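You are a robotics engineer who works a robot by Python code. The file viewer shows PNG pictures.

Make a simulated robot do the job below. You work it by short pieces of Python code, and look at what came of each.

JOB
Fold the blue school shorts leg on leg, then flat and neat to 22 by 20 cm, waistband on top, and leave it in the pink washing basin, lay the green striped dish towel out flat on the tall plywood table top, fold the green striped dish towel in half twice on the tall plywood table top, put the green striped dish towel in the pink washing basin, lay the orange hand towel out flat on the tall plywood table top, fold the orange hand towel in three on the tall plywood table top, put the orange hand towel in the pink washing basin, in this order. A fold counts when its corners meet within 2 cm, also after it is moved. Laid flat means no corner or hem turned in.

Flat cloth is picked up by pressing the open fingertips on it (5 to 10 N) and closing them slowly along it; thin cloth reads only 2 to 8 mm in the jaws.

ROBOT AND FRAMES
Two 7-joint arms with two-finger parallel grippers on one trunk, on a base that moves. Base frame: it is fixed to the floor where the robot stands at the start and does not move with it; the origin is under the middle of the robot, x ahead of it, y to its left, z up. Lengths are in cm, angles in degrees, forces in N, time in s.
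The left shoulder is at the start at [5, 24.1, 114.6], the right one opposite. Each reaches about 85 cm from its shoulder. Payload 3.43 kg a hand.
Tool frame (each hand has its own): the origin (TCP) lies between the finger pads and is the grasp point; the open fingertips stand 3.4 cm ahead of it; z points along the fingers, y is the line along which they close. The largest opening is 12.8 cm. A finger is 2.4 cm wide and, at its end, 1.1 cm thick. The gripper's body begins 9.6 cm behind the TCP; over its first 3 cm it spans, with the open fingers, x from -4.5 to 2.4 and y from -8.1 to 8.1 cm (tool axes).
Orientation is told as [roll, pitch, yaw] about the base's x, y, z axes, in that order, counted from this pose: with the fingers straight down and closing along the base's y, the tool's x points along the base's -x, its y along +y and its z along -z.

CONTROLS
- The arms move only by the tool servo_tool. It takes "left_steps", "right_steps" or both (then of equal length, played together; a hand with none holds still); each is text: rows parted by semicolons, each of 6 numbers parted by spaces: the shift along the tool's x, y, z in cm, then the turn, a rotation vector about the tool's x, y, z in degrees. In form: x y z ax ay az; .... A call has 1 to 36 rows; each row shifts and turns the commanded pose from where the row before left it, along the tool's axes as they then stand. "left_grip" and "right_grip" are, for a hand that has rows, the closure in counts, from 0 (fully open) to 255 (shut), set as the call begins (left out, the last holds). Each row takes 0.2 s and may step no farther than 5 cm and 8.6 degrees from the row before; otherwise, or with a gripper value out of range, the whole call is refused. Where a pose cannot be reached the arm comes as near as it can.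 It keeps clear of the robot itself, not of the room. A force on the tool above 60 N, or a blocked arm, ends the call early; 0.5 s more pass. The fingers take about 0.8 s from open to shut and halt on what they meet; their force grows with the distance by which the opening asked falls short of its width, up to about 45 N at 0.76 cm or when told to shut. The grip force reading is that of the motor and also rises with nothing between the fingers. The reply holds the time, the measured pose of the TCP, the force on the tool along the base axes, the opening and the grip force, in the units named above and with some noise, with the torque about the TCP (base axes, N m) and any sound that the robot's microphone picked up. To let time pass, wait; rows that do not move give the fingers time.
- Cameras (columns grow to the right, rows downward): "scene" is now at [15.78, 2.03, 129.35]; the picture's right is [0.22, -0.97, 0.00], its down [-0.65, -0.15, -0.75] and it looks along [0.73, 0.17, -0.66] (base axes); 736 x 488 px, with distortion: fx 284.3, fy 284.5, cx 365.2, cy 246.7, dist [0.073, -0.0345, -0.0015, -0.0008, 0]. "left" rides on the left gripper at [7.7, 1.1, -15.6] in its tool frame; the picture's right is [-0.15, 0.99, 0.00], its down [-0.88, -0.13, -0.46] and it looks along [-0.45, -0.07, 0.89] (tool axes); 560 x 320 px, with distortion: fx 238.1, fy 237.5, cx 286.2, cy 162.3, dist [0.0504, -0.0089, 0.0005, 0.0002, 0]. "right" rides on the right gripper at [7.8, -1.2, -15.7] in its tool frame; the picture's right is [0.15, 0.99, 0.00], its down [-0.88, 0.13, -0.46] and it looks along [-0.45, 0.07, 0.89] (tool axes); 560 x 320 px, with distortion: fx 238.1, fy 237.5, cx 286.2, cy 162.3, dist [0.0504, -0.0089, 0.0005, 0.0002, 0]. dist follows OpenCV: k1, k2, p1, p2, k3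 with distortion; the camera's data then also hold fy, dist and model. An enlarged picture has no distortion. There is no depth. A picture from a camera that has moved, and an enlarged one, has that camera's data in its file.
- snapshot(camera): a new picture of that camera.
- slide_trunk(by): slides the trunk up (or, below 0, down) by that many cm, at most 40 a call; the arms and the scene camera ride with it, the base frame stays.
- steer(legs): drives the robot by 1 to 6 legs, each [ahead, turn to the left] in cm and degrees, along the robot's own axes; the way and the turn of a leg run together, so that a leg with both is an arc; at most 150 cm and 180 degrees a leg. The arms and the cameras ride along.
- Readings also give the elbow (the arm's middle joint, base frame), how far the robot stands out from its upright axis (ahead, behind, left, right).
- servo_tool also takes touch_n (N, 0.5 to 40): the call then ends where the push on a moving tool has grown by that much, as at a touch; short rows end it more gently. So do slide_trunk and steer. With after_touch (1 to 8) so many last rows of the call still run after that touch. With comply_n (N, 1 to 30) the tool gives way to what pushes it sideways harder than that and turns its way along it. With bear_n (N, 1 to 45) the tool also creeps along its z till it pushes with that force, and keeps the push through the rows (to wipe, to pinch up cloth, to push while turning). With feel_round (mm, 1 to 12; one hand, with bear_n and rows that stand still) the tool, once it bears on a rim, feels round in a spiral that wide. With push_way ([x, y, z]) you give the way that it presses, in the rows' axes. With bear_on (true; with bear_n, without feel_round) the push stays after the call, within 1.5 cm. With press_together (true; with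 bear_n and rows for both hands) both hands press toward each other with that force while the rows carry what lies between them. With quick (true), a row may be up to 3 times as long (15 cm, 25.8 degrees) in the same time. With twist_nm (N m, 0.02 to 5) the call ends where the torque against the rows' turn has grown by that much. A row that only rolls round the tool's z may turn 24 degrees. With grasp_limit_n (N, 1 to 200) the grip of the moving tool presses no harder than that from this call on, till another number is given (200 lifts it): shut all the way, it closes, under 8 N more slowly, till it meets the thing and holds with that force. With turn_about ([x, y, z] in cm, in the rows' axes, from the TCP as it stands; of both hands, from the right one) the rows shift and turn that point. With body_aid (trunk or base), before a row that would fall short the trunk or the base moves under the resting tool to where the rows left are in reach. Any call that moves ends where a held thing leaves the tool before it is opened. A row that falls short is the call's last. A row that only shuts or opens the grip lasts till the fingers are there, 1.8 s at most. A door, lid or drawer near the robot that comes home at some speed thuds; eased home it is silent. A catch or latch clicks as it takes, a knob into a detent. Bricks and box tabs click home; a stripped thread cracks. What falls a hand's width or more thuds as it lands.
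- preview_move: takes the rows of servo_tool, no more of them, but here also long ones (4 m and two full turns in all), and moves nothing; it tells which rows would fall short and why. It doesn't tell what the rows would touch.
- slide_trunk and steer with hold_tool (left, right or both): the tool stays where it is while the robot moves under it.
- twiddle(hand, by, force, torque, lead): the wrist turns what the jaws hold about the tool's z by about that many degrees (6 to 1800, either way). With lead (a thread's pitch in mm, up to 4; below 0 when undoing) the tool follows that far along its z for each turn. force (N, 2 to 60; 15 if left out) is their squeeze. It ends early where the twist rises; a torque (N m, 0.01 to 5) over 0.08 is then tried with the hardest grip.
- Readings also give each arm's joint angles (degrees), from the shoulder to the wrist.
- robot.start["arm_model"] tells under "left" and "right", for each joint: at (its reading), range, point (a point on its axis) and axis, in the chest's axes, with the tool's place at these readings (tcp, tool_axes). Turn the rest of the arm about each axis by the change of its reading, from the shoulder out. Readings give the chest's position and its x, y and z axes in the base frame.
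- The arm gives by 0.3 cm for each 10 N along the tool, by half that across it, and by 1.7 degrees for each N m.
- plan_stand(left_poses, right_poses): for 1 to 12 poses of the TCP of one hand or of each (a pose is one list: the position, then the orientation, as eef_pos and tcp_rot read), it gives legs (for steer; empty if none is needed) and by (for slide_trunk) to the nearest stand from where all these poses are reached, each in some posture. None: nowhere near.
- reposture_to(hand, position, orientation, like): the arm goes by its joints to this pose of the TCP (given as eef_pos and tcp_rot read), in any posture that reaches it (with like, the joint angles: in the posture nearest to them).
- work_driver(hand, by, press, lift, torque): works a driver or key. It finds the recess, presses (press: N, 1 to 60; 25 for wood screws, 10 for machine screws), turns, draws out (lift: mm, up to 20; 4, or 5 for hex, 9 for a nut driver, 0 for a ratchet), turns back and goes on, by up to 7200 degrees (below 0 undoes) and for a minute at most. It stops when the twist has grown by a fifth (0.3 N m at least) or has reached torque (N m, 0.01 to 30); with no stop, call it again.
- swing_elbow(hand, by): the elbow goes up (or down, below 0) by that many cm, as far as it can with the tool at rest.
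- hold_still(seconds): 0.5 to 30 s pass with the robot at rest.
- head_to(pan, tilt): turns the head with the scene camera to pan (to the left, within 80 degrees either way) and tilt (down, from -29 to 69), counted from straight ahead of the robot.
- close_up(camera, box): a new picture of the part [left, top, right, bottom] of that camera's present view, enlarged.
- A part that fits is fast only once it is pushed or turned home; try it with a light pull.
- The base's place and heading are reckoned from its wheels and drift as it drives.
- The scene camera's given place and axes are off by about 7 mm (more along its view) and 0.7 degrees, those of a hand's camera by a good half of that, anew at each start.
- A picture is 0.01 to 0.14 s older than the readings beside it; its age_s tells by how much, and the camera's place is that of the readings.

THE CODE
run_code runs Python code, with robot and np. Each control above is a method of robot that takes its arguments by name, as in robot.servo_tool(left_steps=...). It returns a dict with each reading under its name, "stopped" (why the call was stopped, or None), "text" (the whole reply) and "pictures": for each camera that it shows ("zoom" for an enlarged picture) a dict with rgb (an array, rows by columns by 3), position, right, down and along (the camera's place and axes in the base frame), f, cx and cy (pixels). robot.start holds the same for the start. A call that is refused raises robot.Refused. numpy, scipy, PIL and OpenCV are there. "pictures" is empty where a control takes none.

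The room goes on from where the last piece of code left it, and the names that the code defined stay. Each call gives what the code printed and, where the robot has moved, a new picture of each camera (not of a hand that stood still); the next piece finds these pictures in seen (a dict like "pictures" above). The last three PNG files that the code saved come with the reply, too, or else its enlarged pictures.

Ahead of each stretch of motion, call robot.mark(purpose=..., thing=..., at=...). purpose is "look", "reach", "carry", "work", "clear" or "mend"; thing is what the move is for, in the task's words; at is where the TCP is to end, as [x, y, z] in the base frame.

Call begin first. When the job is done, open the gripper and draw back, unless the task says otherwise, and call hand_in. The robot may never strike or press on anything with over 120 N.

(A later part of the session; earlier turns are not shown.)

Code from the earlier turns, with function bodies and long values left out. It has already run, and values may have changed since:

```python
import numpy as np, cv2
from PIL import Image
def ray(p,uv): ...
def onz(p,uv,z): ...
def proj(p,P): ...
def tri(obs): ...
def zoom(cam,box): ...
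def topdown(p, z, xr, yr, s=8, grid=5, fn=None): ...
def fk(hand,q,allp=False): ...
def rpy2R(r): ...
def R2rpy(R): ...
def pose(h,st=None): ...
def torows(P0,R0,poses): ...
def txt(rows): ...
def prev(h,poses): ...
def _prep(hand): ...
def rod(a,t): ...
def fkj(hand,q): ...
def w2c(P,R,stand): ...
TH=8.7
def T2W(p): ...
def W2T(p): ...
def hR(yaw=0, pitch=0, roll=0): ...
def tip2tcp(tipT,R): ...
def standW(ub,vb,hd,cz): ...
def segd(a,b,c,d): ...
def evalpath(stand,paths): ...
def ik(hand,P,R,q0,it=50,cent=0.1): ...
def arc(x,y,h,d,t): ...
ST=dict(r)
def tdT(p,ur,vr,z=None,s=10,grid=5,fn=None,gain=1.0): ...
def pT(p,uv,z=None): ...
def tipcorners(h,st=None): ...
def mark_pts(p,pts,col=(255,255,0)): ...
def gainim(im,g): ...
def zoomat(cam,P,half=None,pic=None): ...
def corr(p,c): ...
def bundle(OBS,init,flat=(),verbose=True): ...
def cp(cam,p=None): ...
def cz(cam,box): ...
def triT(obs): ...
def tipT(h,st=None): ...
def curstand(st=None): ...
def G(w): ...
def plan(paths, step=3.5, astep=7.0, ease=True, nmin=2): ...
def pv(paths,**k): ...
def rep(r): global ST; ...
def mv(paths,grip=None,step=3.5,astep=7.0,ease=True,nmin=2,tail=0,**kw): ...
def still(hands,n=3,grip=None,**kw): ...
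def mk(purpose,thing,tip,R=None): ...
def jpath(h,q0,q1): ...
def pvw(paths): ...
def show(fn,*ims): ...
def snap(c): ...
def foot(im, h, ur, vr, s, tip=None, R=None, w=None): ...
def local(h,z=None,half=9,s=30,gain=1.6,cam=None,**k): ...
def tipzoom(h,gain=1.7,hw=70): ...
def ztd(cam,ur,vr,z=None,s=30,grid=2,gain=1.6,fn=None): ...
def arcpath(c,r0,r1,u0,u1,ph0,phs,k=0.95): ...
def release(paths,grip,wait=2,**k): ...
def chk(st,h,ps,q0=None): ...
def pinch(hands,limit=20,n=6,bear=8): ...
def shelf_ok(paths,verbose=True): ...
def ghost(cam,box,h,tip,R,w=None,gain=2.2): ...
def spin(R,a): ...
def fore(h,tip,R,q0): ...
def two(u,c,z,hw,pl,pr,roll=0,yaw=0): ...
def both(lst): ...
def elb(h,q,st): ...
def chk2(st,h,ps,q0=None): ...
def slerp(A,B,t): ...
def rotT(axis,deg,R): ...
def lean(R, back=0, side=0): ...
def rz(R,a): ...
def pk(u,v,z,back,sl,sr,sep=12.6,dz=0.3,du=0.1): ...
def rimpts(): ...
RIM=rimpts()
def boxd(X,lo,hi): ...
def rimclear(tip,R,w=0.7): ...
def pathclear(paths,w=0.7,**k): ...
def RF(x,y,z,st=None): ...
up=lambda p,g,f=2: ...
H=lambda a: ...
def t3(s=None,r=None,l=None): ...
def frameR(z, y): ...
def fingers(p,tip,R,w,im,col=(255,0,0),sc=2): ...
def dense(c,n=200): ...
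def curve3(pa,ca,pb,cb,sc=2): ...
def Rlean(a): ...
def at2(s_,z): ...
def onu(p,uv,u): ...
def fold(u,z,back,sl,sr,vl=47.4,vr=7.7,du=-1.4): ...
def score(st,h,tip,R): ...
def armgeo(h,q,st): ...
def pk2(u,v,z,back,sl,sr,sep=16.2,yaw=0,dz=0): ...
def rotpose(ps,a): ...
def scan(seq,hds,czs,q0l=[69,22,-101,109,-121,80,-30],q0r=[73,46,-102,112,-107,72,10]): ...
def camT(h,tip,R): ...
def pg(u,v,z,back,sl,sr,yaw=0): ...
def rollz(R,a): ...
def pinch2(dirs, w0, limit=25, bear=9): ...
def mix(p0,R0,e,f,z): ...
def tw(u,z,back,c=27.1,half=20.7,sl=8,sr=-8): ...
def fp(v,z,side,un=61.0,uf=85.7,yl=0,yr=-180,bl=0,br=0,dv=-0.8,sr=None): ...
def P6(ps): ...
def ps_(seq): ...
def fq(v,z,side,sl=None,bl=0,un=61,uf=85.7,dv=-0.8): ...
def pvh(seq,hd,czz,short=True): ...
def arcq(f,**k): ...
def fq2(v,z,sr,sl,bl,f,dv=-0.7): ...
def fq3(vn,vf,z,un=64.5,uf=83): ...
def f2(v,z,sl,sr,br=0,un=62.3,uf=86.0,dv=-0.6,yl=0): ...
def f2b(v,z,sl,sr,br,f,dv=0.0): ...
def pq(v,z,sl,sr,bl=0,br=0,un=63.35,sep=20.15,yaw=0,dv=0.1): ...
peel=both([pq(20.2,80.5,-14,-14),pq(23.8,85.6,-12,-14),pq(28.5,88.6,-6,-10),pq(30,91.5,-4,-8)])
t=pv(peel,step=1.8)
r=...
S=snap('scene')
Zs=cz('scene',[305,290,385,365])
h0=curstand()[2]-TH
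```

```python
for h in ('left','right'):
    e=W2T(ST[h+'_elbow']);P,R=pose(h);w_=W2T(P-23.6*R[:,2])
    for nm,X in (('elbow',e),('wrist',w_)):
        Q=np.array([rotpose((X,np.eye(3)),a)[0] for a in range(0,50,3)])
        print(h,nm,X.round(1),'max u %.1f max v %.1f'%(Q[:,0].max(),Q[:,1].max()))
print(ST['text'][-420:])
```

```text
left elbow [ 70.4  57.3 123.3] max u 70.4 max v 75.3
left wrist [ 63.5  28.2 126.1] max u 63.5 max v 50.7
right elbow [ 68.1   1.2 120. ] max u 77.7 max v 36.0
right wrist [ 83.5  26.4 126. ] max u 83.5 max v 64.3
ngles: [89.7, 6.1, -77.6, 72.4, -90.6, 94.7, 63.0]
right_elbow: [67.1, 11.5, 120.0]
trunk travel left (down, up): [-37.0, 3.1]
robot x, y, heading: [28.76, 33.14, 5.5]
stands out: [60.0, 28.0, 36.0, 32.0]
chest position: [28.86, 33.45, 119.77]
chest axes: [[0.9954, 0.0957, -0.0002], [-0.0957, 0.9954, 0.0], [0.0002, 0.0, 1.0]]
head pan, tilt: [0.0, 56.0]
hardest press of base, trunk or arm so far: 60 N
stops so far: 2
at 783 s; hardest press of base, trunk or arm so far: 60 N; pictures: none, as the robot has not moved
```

```python
r=rep(robot.steer(legs=[[0,46-(curstand()[2]-TH)]]))
print(curstand()[2]-TH)
a,b=tipT('left'),tipT('right');print(np.degrees(np.arctan2(*(b-a)[[1,0]])))
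ext=both([pq(58.5,99.6,-7,-15,2,2,un=57.5,yaw=36),pq(67,100,-12,-24,3,4,un=64.5,yaw=20),pq(74.5,99.3,-18,-34,4,6,un=71.5,yaw=6),pq(77,96,-20,-37,4,6,un=74,yaw=0)])
print(pv(ext,step=2.5,astep=6));print(shelf_ok(ext));print(pathclear(ext,step=2.5,astep=6))
S=snap('scene');Image.fromarray(up(S,1.2)).save('a.png')
```

```text
t=785.6 stop=None
  L tip [51.58 52.51 99.27] w=0.72 gf=17.5 F=[-1.   0.8 -0.3] q=[ 96  16 -83 119 -79  99 -73]
  R tip [64.42 67.95 99.31] w=0.62 gf=35.5 F=[ 0.8 -3.7 -1.5] q=[ 90   6 -78  72 -90  95  63]
  * hardest press of base, trunk or arm so far: 60 N
  * stops so far: 2
46.97266796268674
50.25287905783647
16 rows: every row is in reach
highest point under the shelf: 130.9
True
{'left': [np.float64(20.8), np.float64(19.6), np.float64(18.6), np.float64(17.7), np.float64(16.9), np.float64(16.4), np.float64(16.2), np.float64(16.0), np.float64(15.9), np.float64(15.8), np.float64(15.7), np.float64(15.6), np.float64(15.6), np.float64(15.4), np.float64(14.2), np.float64(13.5)], 'right': [np.float64(15.3), np.float64(15.5), np.float64(15.9), np.float64(16.7), np.float64(17.6), np.float64(18.7), np.float64(19.3), np.float64(19.8), np.float64(20.3), np.float64(20.8), np.float64(21.2), np.float64(21.5), np.float64(21.5), np.float64(20.9), np.float64(18.8), np.float64(17.6)]}
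at 787 s; hardest press of base, trunk or arm so far: 60 N; pictures: scene, right, left, a.png
```

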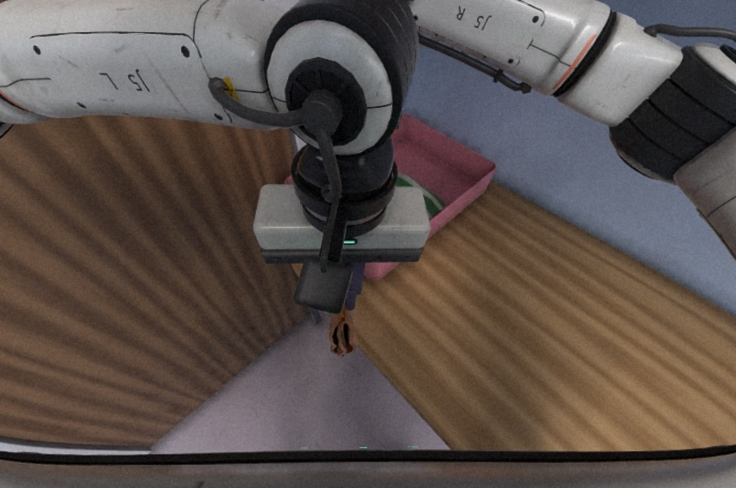

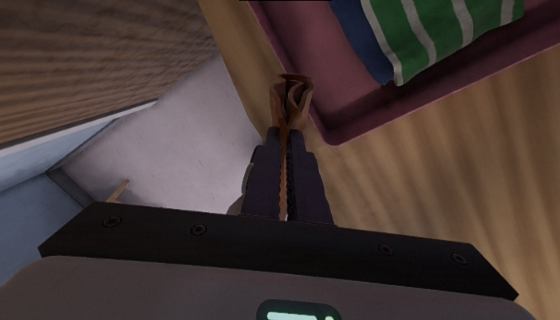

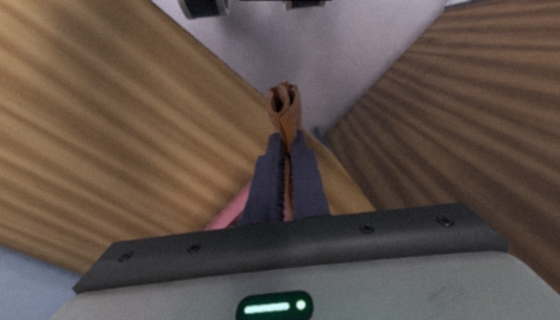

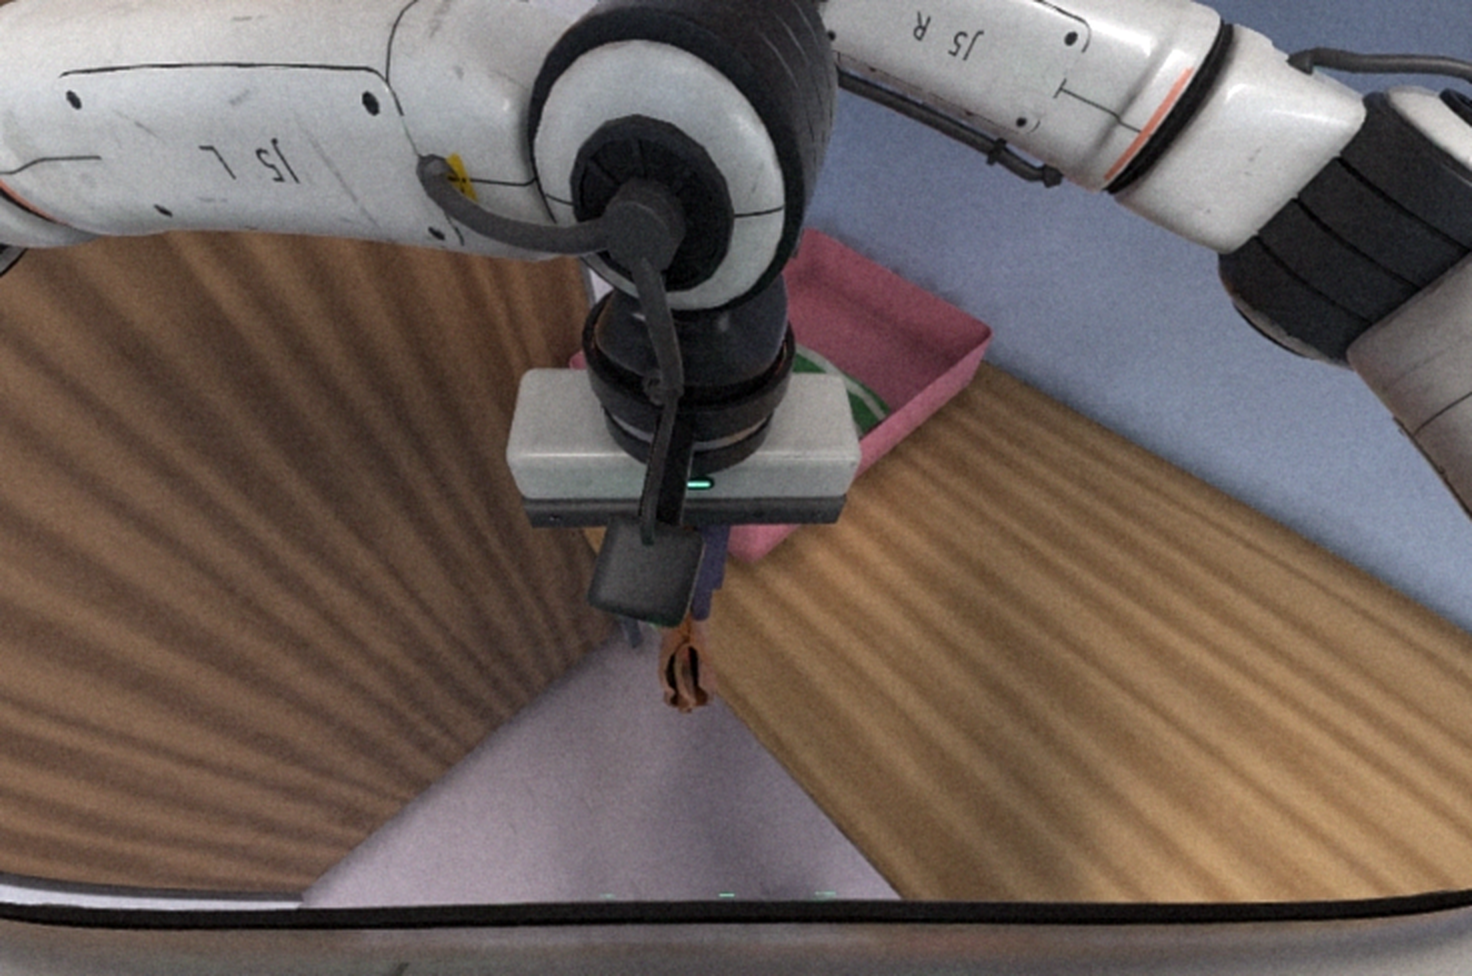

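```python
show('a.png',tipzoom('left',1.3,hw=100),tipzoom('right',1.6,hw=100))
Image.fromarray(ztd('right',(64,100),(56,94),z=79.5,s=18,gain=1.8)).save('b.png')
Rr=snap('right')
print(pT(S,(495,163),83.7),pT(Rr,(331,146),83.7))
Zs=cz('scene',[305,290,385,365]);Image.fromarray(gainim(Zs['rgb'],1.4)).save('c.png')
```

```text
[[109.59  60.73  83.7 ]] [[65.36 59.82 83.7 ]]
at 787 s; hardest press of base, trunk or arm so far: 60 N; pictures: a.png, b.png, c.png
```

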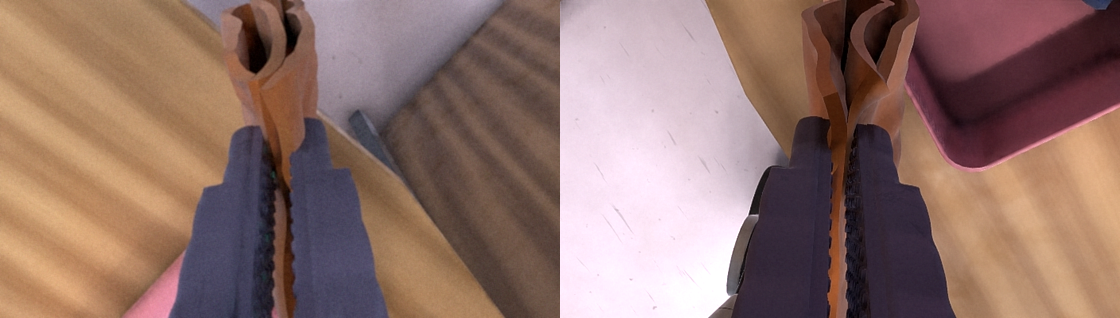

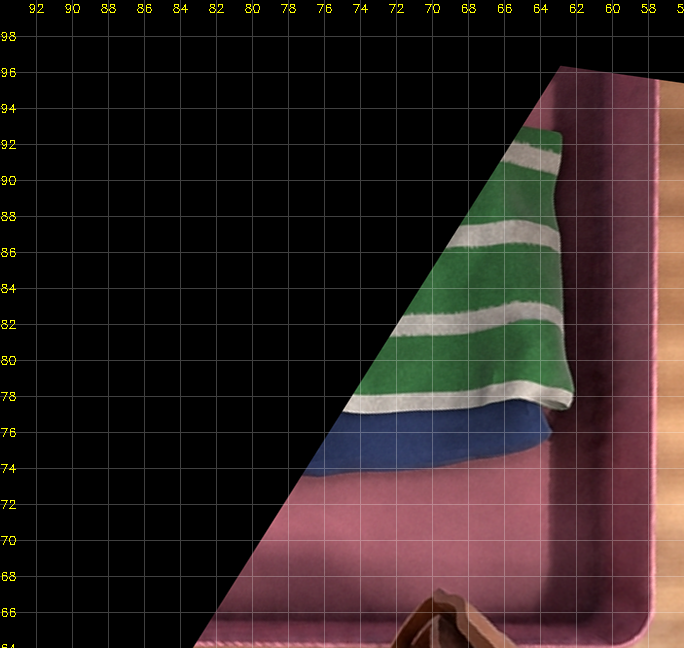

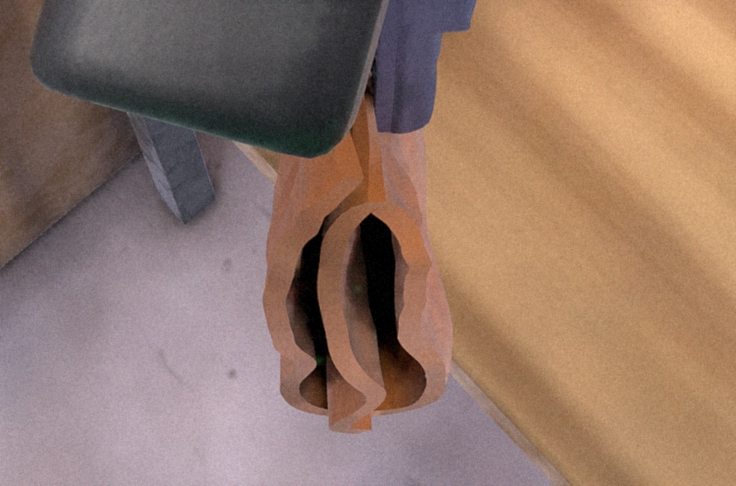

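```python
RIM0=RIM.copy();RIM=RIM0+(T2W([-0.7,1.1,0])-T2W([0,0,0]))
ext=both([pq(58.5,99.6,-7,-15,2,2,un=57.5,yaw=36),pq(67,100,-12,-24,3,4,un=64.5,yaw=20),pq(75,99.3,-18,-34,4,6,un=71.5,yaw=6),pq(78,95.8,-20,-37,4,6,un=73.8,yaw=0)])
t=pv(ext,step=2.5,astep=6);print(t)
if 'every row' in t and shelf_ok(ext): r=mv(ext,step=2.5,astep=6)
S=snap('scene');Image.fromarray(up(S,1.3)).save('a.png')
show('b.png',tipzoom('left',1.4,hw=130),tipzoom('right',1.6,hw=130))
```

```text
16 rows: every row is in reach
highest point under the shelf: 130.9
t=791.4 stop=None
  L tip [73.83 78.   95.87] w=0.70 gf=16.3 F=[-1.9  0.3  0.8] q=[  95    0  -98   53 -102   86 -172]
  R tip [93.88 78.1  95.81] w=0.62 gf=35.9 F=[-0.7 -2.5 -0.4] q=[  82   14  -71   38 -100   57   65]
  * left joints allow a turn about the tool's z of: [0.0, -350.0]
  * right joints allow a turn about the tool's z of: [110.0, -230.0]
  * hardest press of base, trunk or arm so far: 60 N
  * stops so far: 2
at 792 s; hardest press of base, trunk or arm so far: 60 N; pictures: scene, right, left, a.png, b.png
```

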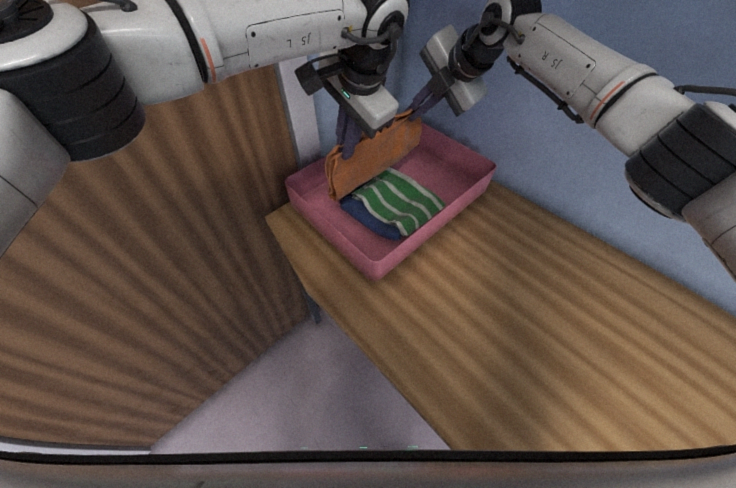

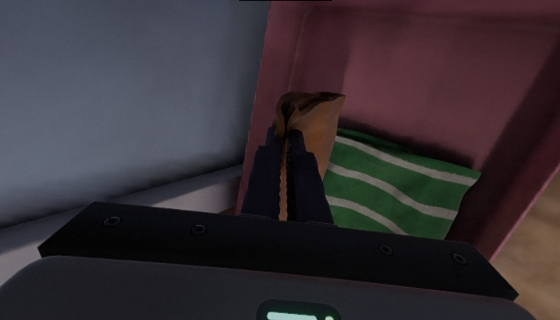

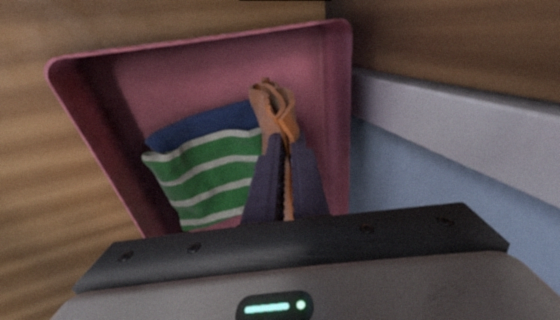

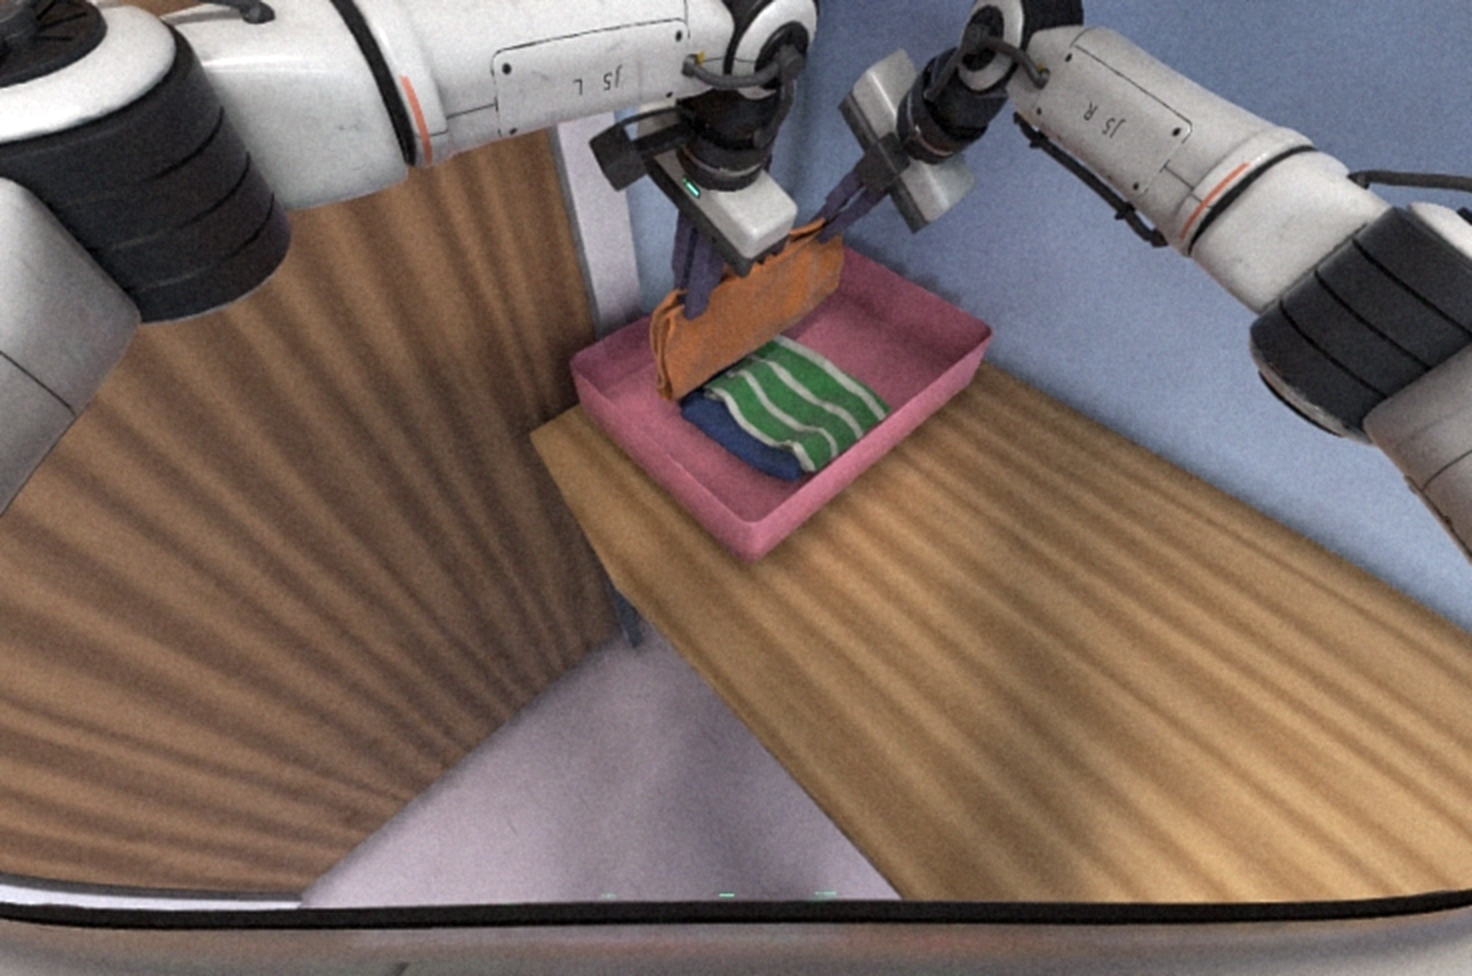

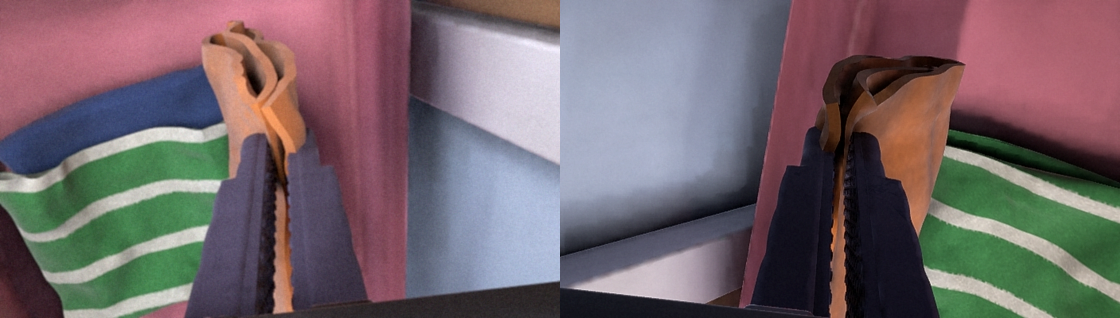

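```python
Zs=cz('scene',[315,100,455,245]);Zl=cz('left',[225,65,325,135]);Zr=cz('right',[265,75,365,145])
Image.fromarray(up(Zs,1.5)).save('a.png');show('b.png',gainim(Zl['rgb'],1.4),gainim(Zr['rgb'],2.2))
```

```text
at 792 s; hardest press of base, trunk or arm so far: 60 N; pictures: a.png, b.png
```

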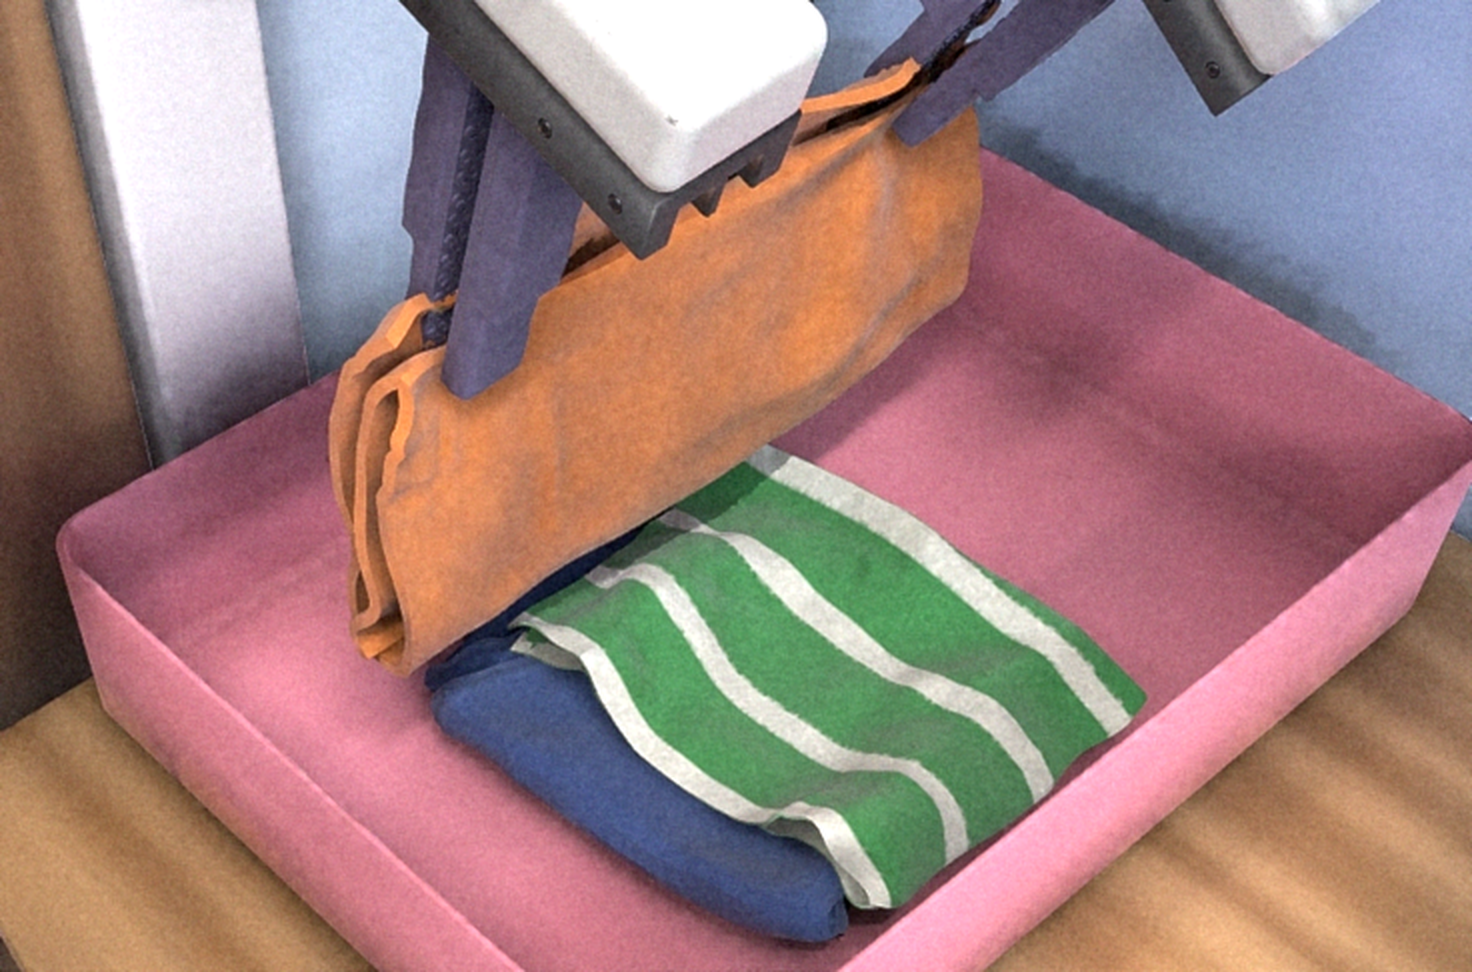

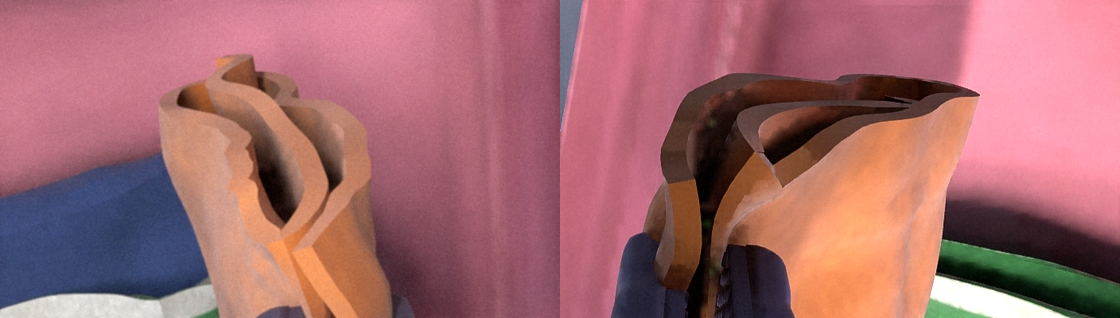

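```python
print('near bottom',triT([(Zs,(402/2,673/2)),(Zl,(165,100))]))
print('inner corner',triT([(Zs,(362/2,655/2)),(Zl,(252,57))]))
print('top corner',triT([(Zs,(421/2,296/2)),(Zl,(352,312))]))
print('apex',triT([(Zs,(397/2,372/2)),(Zl,(282,243))]))
print('far bottom',triT([(Zs,(965/2,292/2)),(Zr,(979-560,96))]))
L=snap('left');Rr=snap('right')
print('green near right',triT([(Zs,(889/2,905/2)),(L,(142,156))]),'far right',triT([(Zs,(1146/2,698/2)),(Rr,(481,173))]))
```

```text
near bottom (array([70.63, 77.93, 84.45]), array([0.3, 0.3]))
inner corner (array([70.55, 80.68, 83.18]), array([0.04, 0.04]))
top corner (array([71.65, 77.27, 99.02]), array([0.16, 0.16]))
apex (array([70.6 , 76.87, 97.37]), array([0.11, 0.11]))
far bottom (array([98.14, 77.44, 86.34]), array([0.16, 0.16]))
green near right (array([78.13, 62.22, 79.63]), array([0.14, 0.14])) far right (array([93.35, 62.7 , 78.59]), array([0.15, 0.15]))
at 792 s; hardest press of base, trunk or arm so far: 60 N; pictures: none, as the robot has not moved
```

```python
lay=both([pq(77.0,92.7,-22,-37,4,6,un=73.8),pq(73.3,91.2,-25,-37,4,5,un=73.8),pq(69.4,88.1,-30,-37,3,4,un=73.8),pq(67.3,84.8,-33,-37,2,2,un=73.8)])
fin=both([pq(66.6,83.0,-35,-37,2,2,un=73.8)])
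print(pv({h:lay[h]+fin[h] for h in lay},step=1.3));print(pathclear({h:lay[h]+fin[h] for h in lay},w=0.7,step=1.3))
print([rimclear(*fin[h][0],w=3) for h in fin])
t=pv(lay,step=1.3)
if 'every row' in t: r=mv(lay,step=1.3)
Zs=cz('scene',[315,120,475,260]);Image.fromarray(up(Zs,1.5)).save('a.png')
show('b.png',tipzoom('left',1.4,hw=130),tipzoom('right',1.8,hw=130))
```

```text
15 rows: every row is in reach
{'left': [np.float64(13.0), np.float64(11.9), np.float64(11.1), np.float64(10.7), np.float64(10.3), np.float64(10.0), np.float64(9.6), np.float64(9.1), np.float64(8.6), np.float64(7.8), np.float64(6.5), np.float64(5.1), np.float64(3.8), np.float64(2.7), np.float64(2.1)], 'right': [np.float64(16.6), np.float64(15.3), np.float64(14.2), np.float64(13.5), np.float64(13.0), np.float64(12.5), np.float64(11.3), np.float64(10.0), np.float64(8.7), np.float64(7.4), np.float64(6.1), np.float64(4.9), np.float64(3.7), np.float64(2.6), np.float64(2.0)]}
[np.float64(1.0), np.float64(0.9)]
t=794.8 stop=None
  L tip [73.79 67.2  84.82] w=0.70 gf=16.9 F=[-0.6  1.   0.7] q=[  86  -15 -110   59 -113   86 -147]
  R tip [93.96 67.4  84.75] w=0.62 gf=35.6 F=[-0.2 -3.8 -1.6] q=[ 66  34 -71  63 -98  50  68]
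  * left joints allow a turn about the tool's z of: [20.0, -300.0]
  * right joints allow a turn about the tool's z of: [100.0, -240.0]
  * hardest press of base, trunk or arm so far: 60 N
  * stops so far: 2
at 795 s; hardest press of base, trunk or arm so far: 60 N; pictures: scene, right, left, a.png, b.png
```

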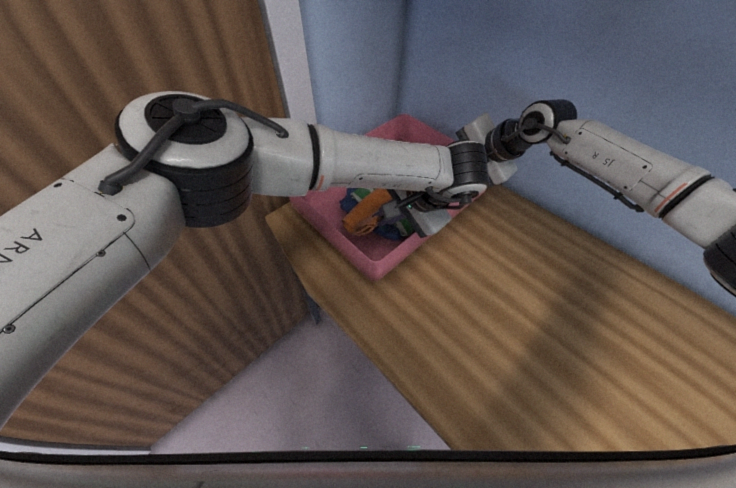

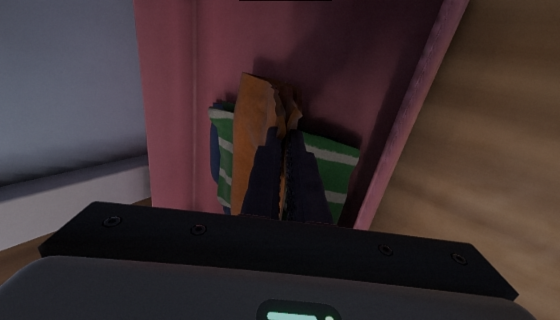

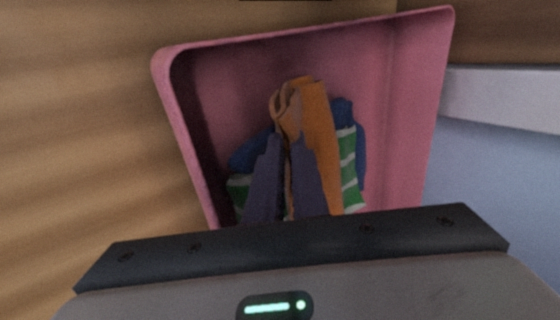

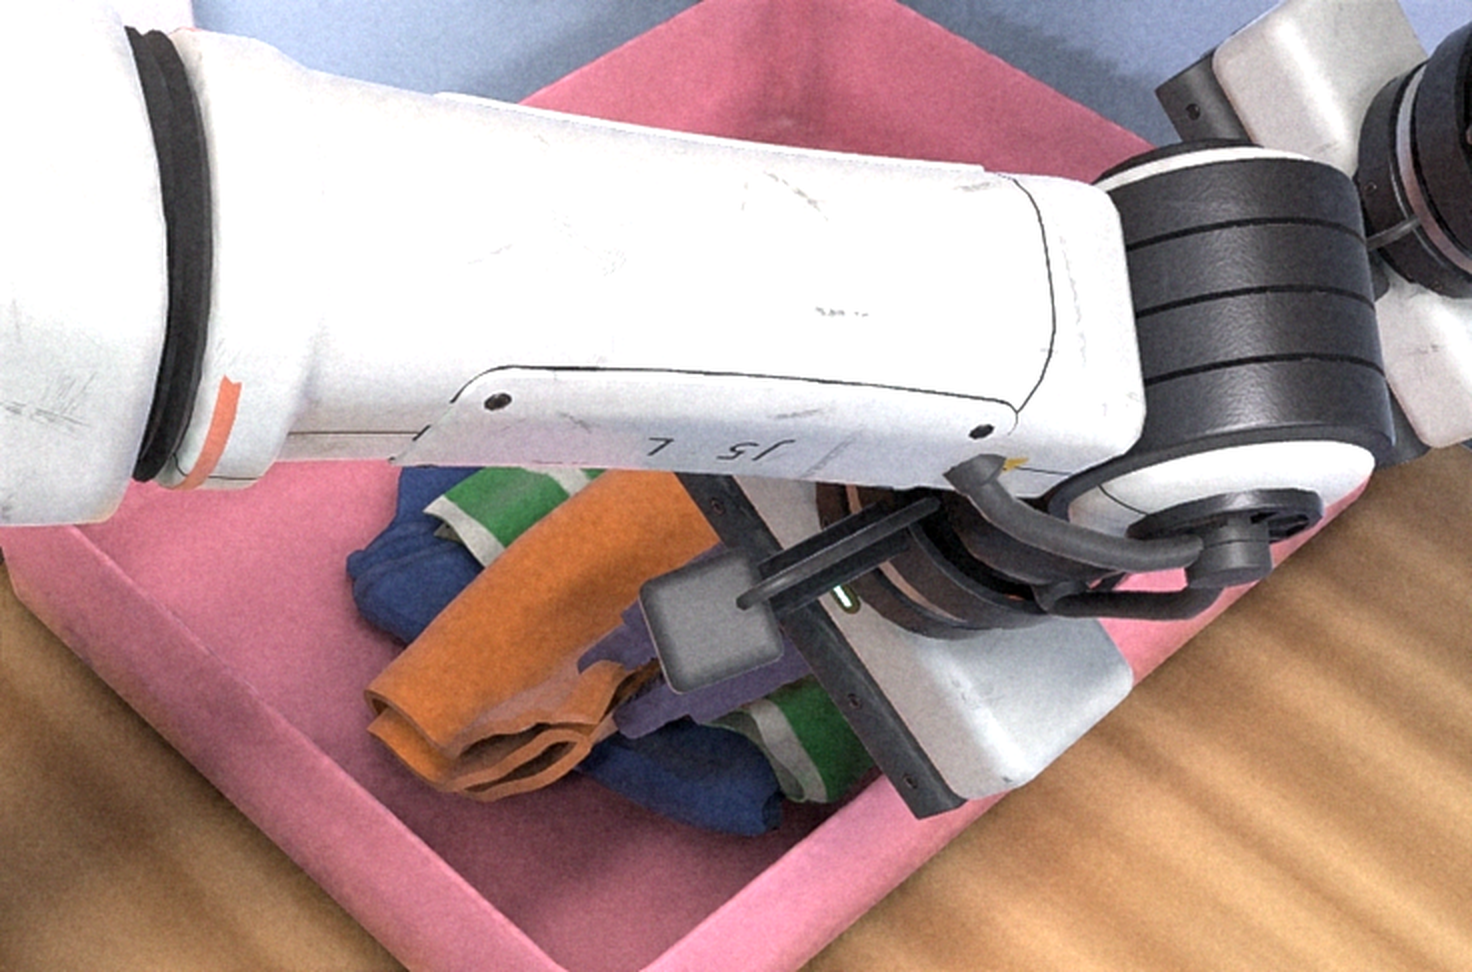

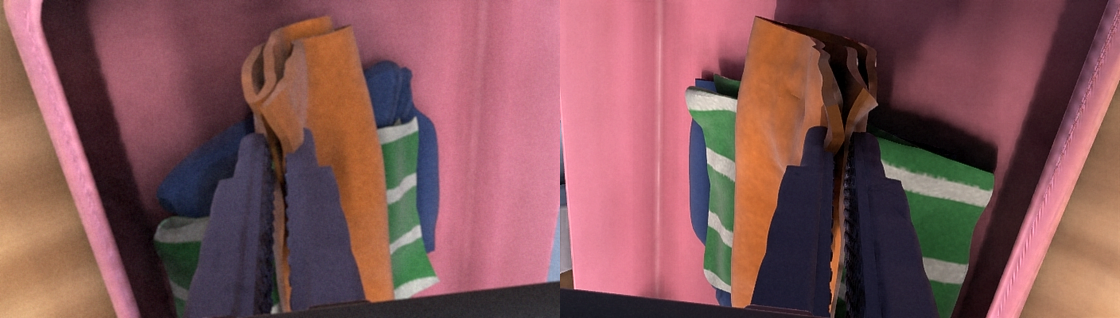

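```python
Zs=cz('scene',[330,180,410,245]);Zl=cz('left',[255,65,375,155]);Zr=cz('right',[200,60,320,135])
Image.fromarray(up(Zs,1.5)).save('a.png');Image.fromarray(up(Zl,1.6)).save('b.png');Image.fromarray(up(Zr,2.4)).save('c.png')
```

```text
at 795 s; hardest press of base, trunk or arm so far: 60 N; pictures: a.png, b.png, c.png
```

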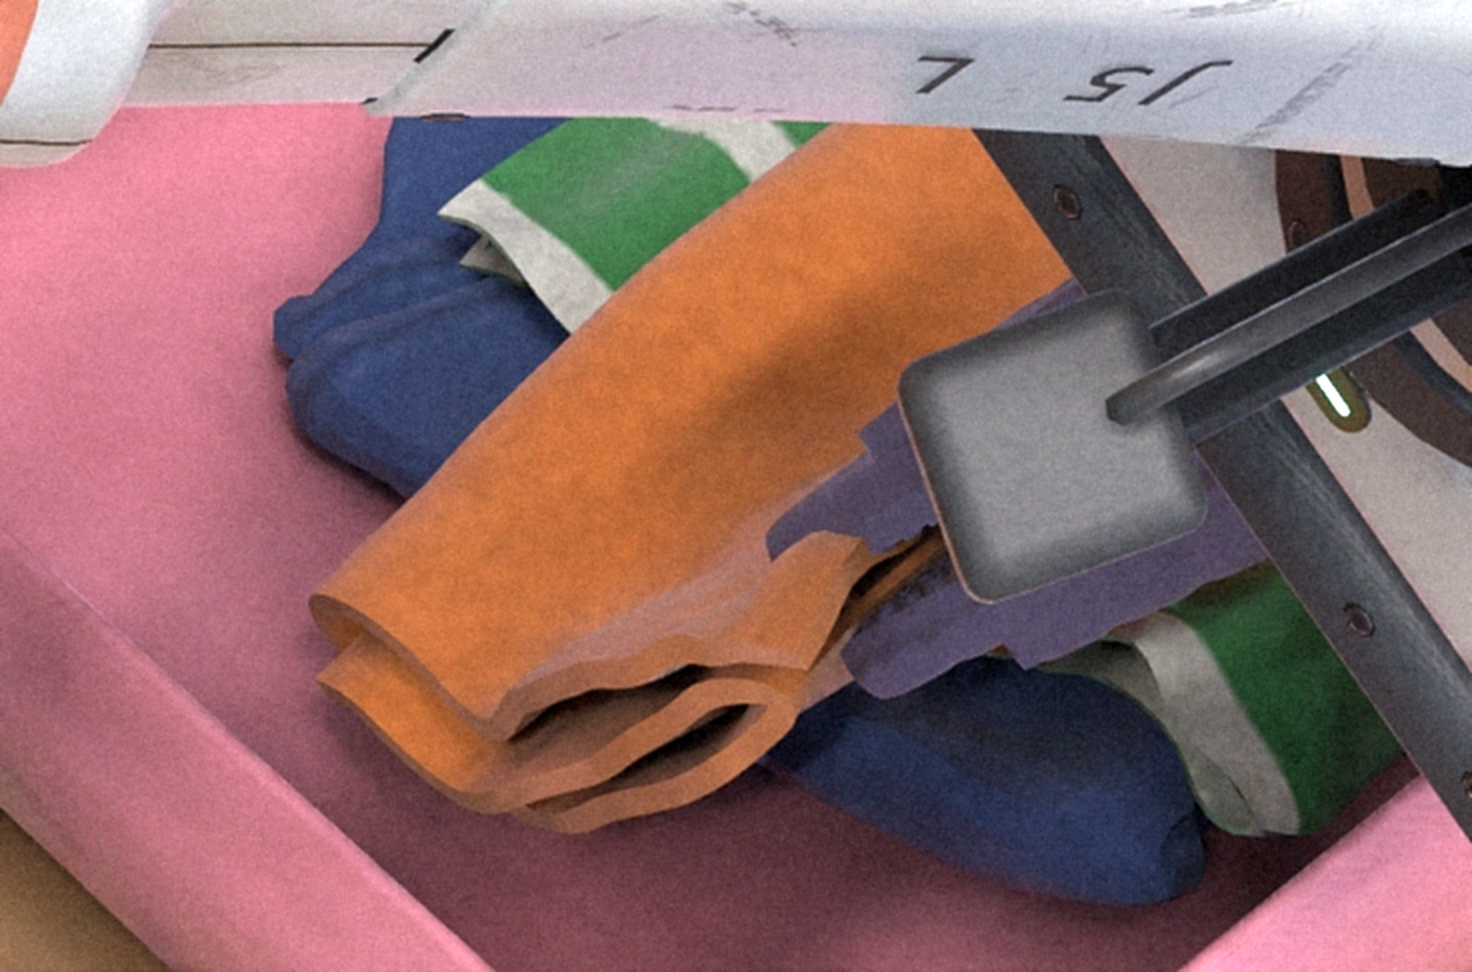

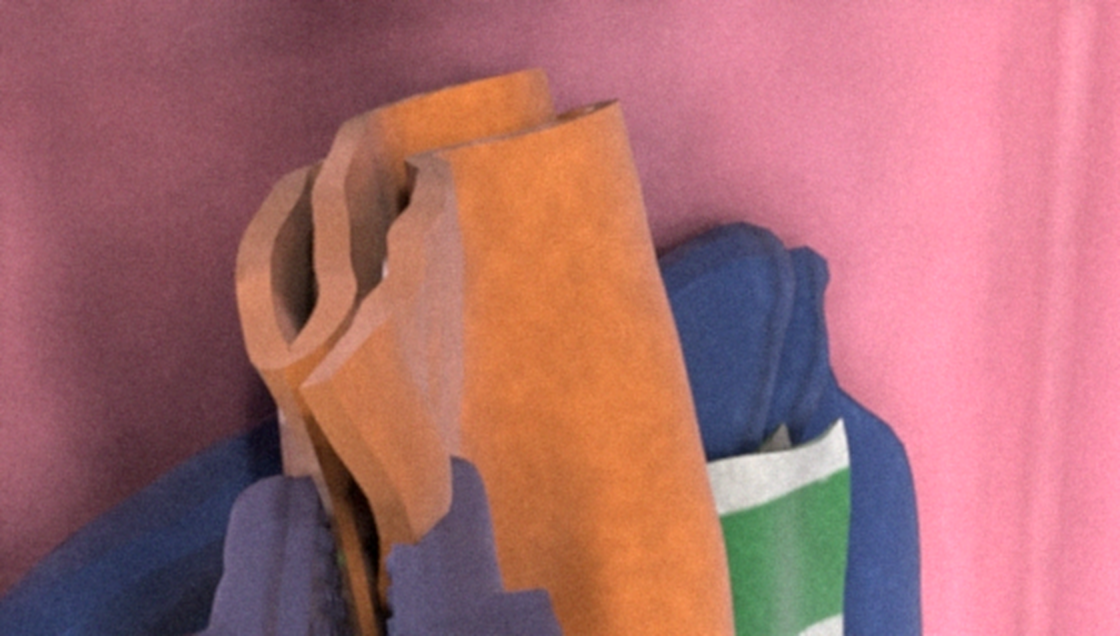

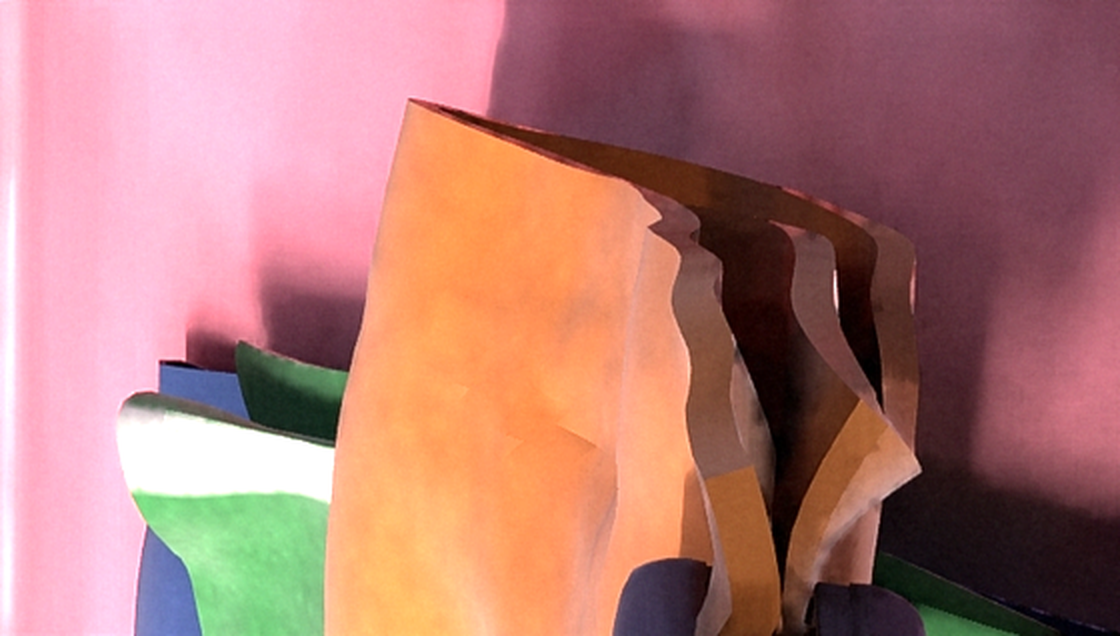

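```python
def T2(a,b,pa=None,pb=None): return triT([(pa or Zs,np.array(a)/2),(pb or Zl,np.array(b)/2)])
print('left fold near',T2((312,603),(620,101)))
print('inner corner',T2((320,680),(543,70)))
print('top corner',T2((808,668),(305,385)))
print('apex',T2((795,705),(268,368)))
print('green top corner',T2((440,213),(841,420)),'green bottom',T2((462,263),(785,425)))
print('left fold far',[pT(Zr,(410/2,99/2),z)[0] for z in (79,80,81,82)])
print('left fold mid',[pT(Zr,(330/2,500/2),z)[0] for z in (80,81)],[pT(Zl,(720/2,520/2),z)[0] for z in (80,81)])
```

```text
left fold near (array([70.7 , 76.95, 78.34]), array([0.09, 0.09]))
inner corner (array([70.11, 76.12, 77.46]), array([0.02, 0.02]))
top corner (array([70.62, 65.55, 86.84]), array([0.01, 0.01]))
apex (array([70.78, 65.87, 85.55]), array([0.05, 0.05]))
green top corner (array([77.73, 81.6 , 79.05]), array([0.05, 0.05])) green bottom (array([78.21, 81.64, 77.48]), array([0.06, 0.06]))
left fold far [array([97.51, 79.01, 79.  ]), array([97.68, 77.99, 80.  ]), array([97.85, 76.97, 81.  ]), array([98.02, 75.95, 82.  ])]
left fold mid [array([91.71, 78.97, 80.  ]), array([92.17, 77.91, 81.  ])] [array([78.24, 77.48, 80.  ]), array([77.63, 76.56, 81.  ])]
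at 795 s; hardest press of base, trunk or arm so far: 60 N; pictures: none, as the robot has not moved
```

```python
fin=both([pq(66.0,83.8,-28,-30,1,1,un=73.8)])
out=both([pq(64.6,86.3,-28,-30,1,1,un=73.8),pq(62.3,91,-26,-28,1,1,un=73.8)])
print(pv({h:fin[h]+out[h] for h in fin},step=1.3));print([rimclear(*fin[h][0],w=2.2) for h in fin],[rimclear(*out[h][0],w=2.2) for h in fin])
t=pv(fin,step=0.6)
if 'every row' in t:
    r=mv(fin,step=0.6,astep=3,nmin=3)
    print(pathclear(out,w=2.2,step=1.2))
    mk('clear','orange hand towel',*out['left'][-1])
    r=release(out,{'left':2.2,'right':2.2},wait=3,step=1.2)
Zs=cz('scene',[315,120,475,260]);Image.fromarray(up(Zs,1.5)).save('a.png')
L=snap('left');Rr=snap('right');Image.fromarray(up(L,1.5)).save('b.png');Image.fromarray(up(Rr,2)).save('c.png')
```

```text
9 rows: every row is in reach
[np.float64(1.8), np.float64(1.8)] [np.float64(2.9), np.float64(2.9)]
t=796.2 stop=None
  L tip [73.81 66.04 83.86] w=0.70 gf=16.8 F=[-1.2  2.3  1.5] q=[  85  -15 -108   57 -111   85 -150]
  R tip [93.93 66.15 83.82] w=0.62 gf=35.5 F=[ 0.7 -1.8  1.3] q=[  69   32  -74   60 -100   56   70]
  * left joints allow a turn about the tool's z of: [20.0, -310.0]
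  * right joints allow a turn about the tool's z of: [100.0, -240.0]
  * hardest press of base, trunk or arm so far: 60 N
  * stops so far: 2
{'left': [np.float64(2.1), np.float64(2.9), np.float64(2.9), np.float64(3.1), np.float64(3.8), np.float64(4.7), np.float64(5.7), np.float64(6.2)], 'right': [np.float64(2.0), np.float64(2.8), np.float64(2.9), np.float64(3.2), np.float64(3.8), np.float64(4.6), np.float64(5.6), np.float64(6.2)]}
t=799.5 stop=None
  L tip [73.79 62.33 90.98] w=2.20 gf=0.1 F=[-1.7  1.7  0.2] q=[  92  -16 -102   62 -105   92 -148]
  R tip [93.95 62.37 91.09] w=2.23 gf=0.1 F=[-0.6 -1.  -1.9] q=[ 74  40 -72  72 -98  66  75]
  * left joints allow a turn about the tool's z of: [20.0, -300.0]
  * right joints allow a turn about the tool's z of: [100.0, -240.0]
  * hardest press of base, trunk or arm so far: 60 N
  * stops so far: 2
at 799 s; hardest press of base, trunk or arm so far: 60 N; pictures: scene, right, left, a.png, b.png, c.png
```

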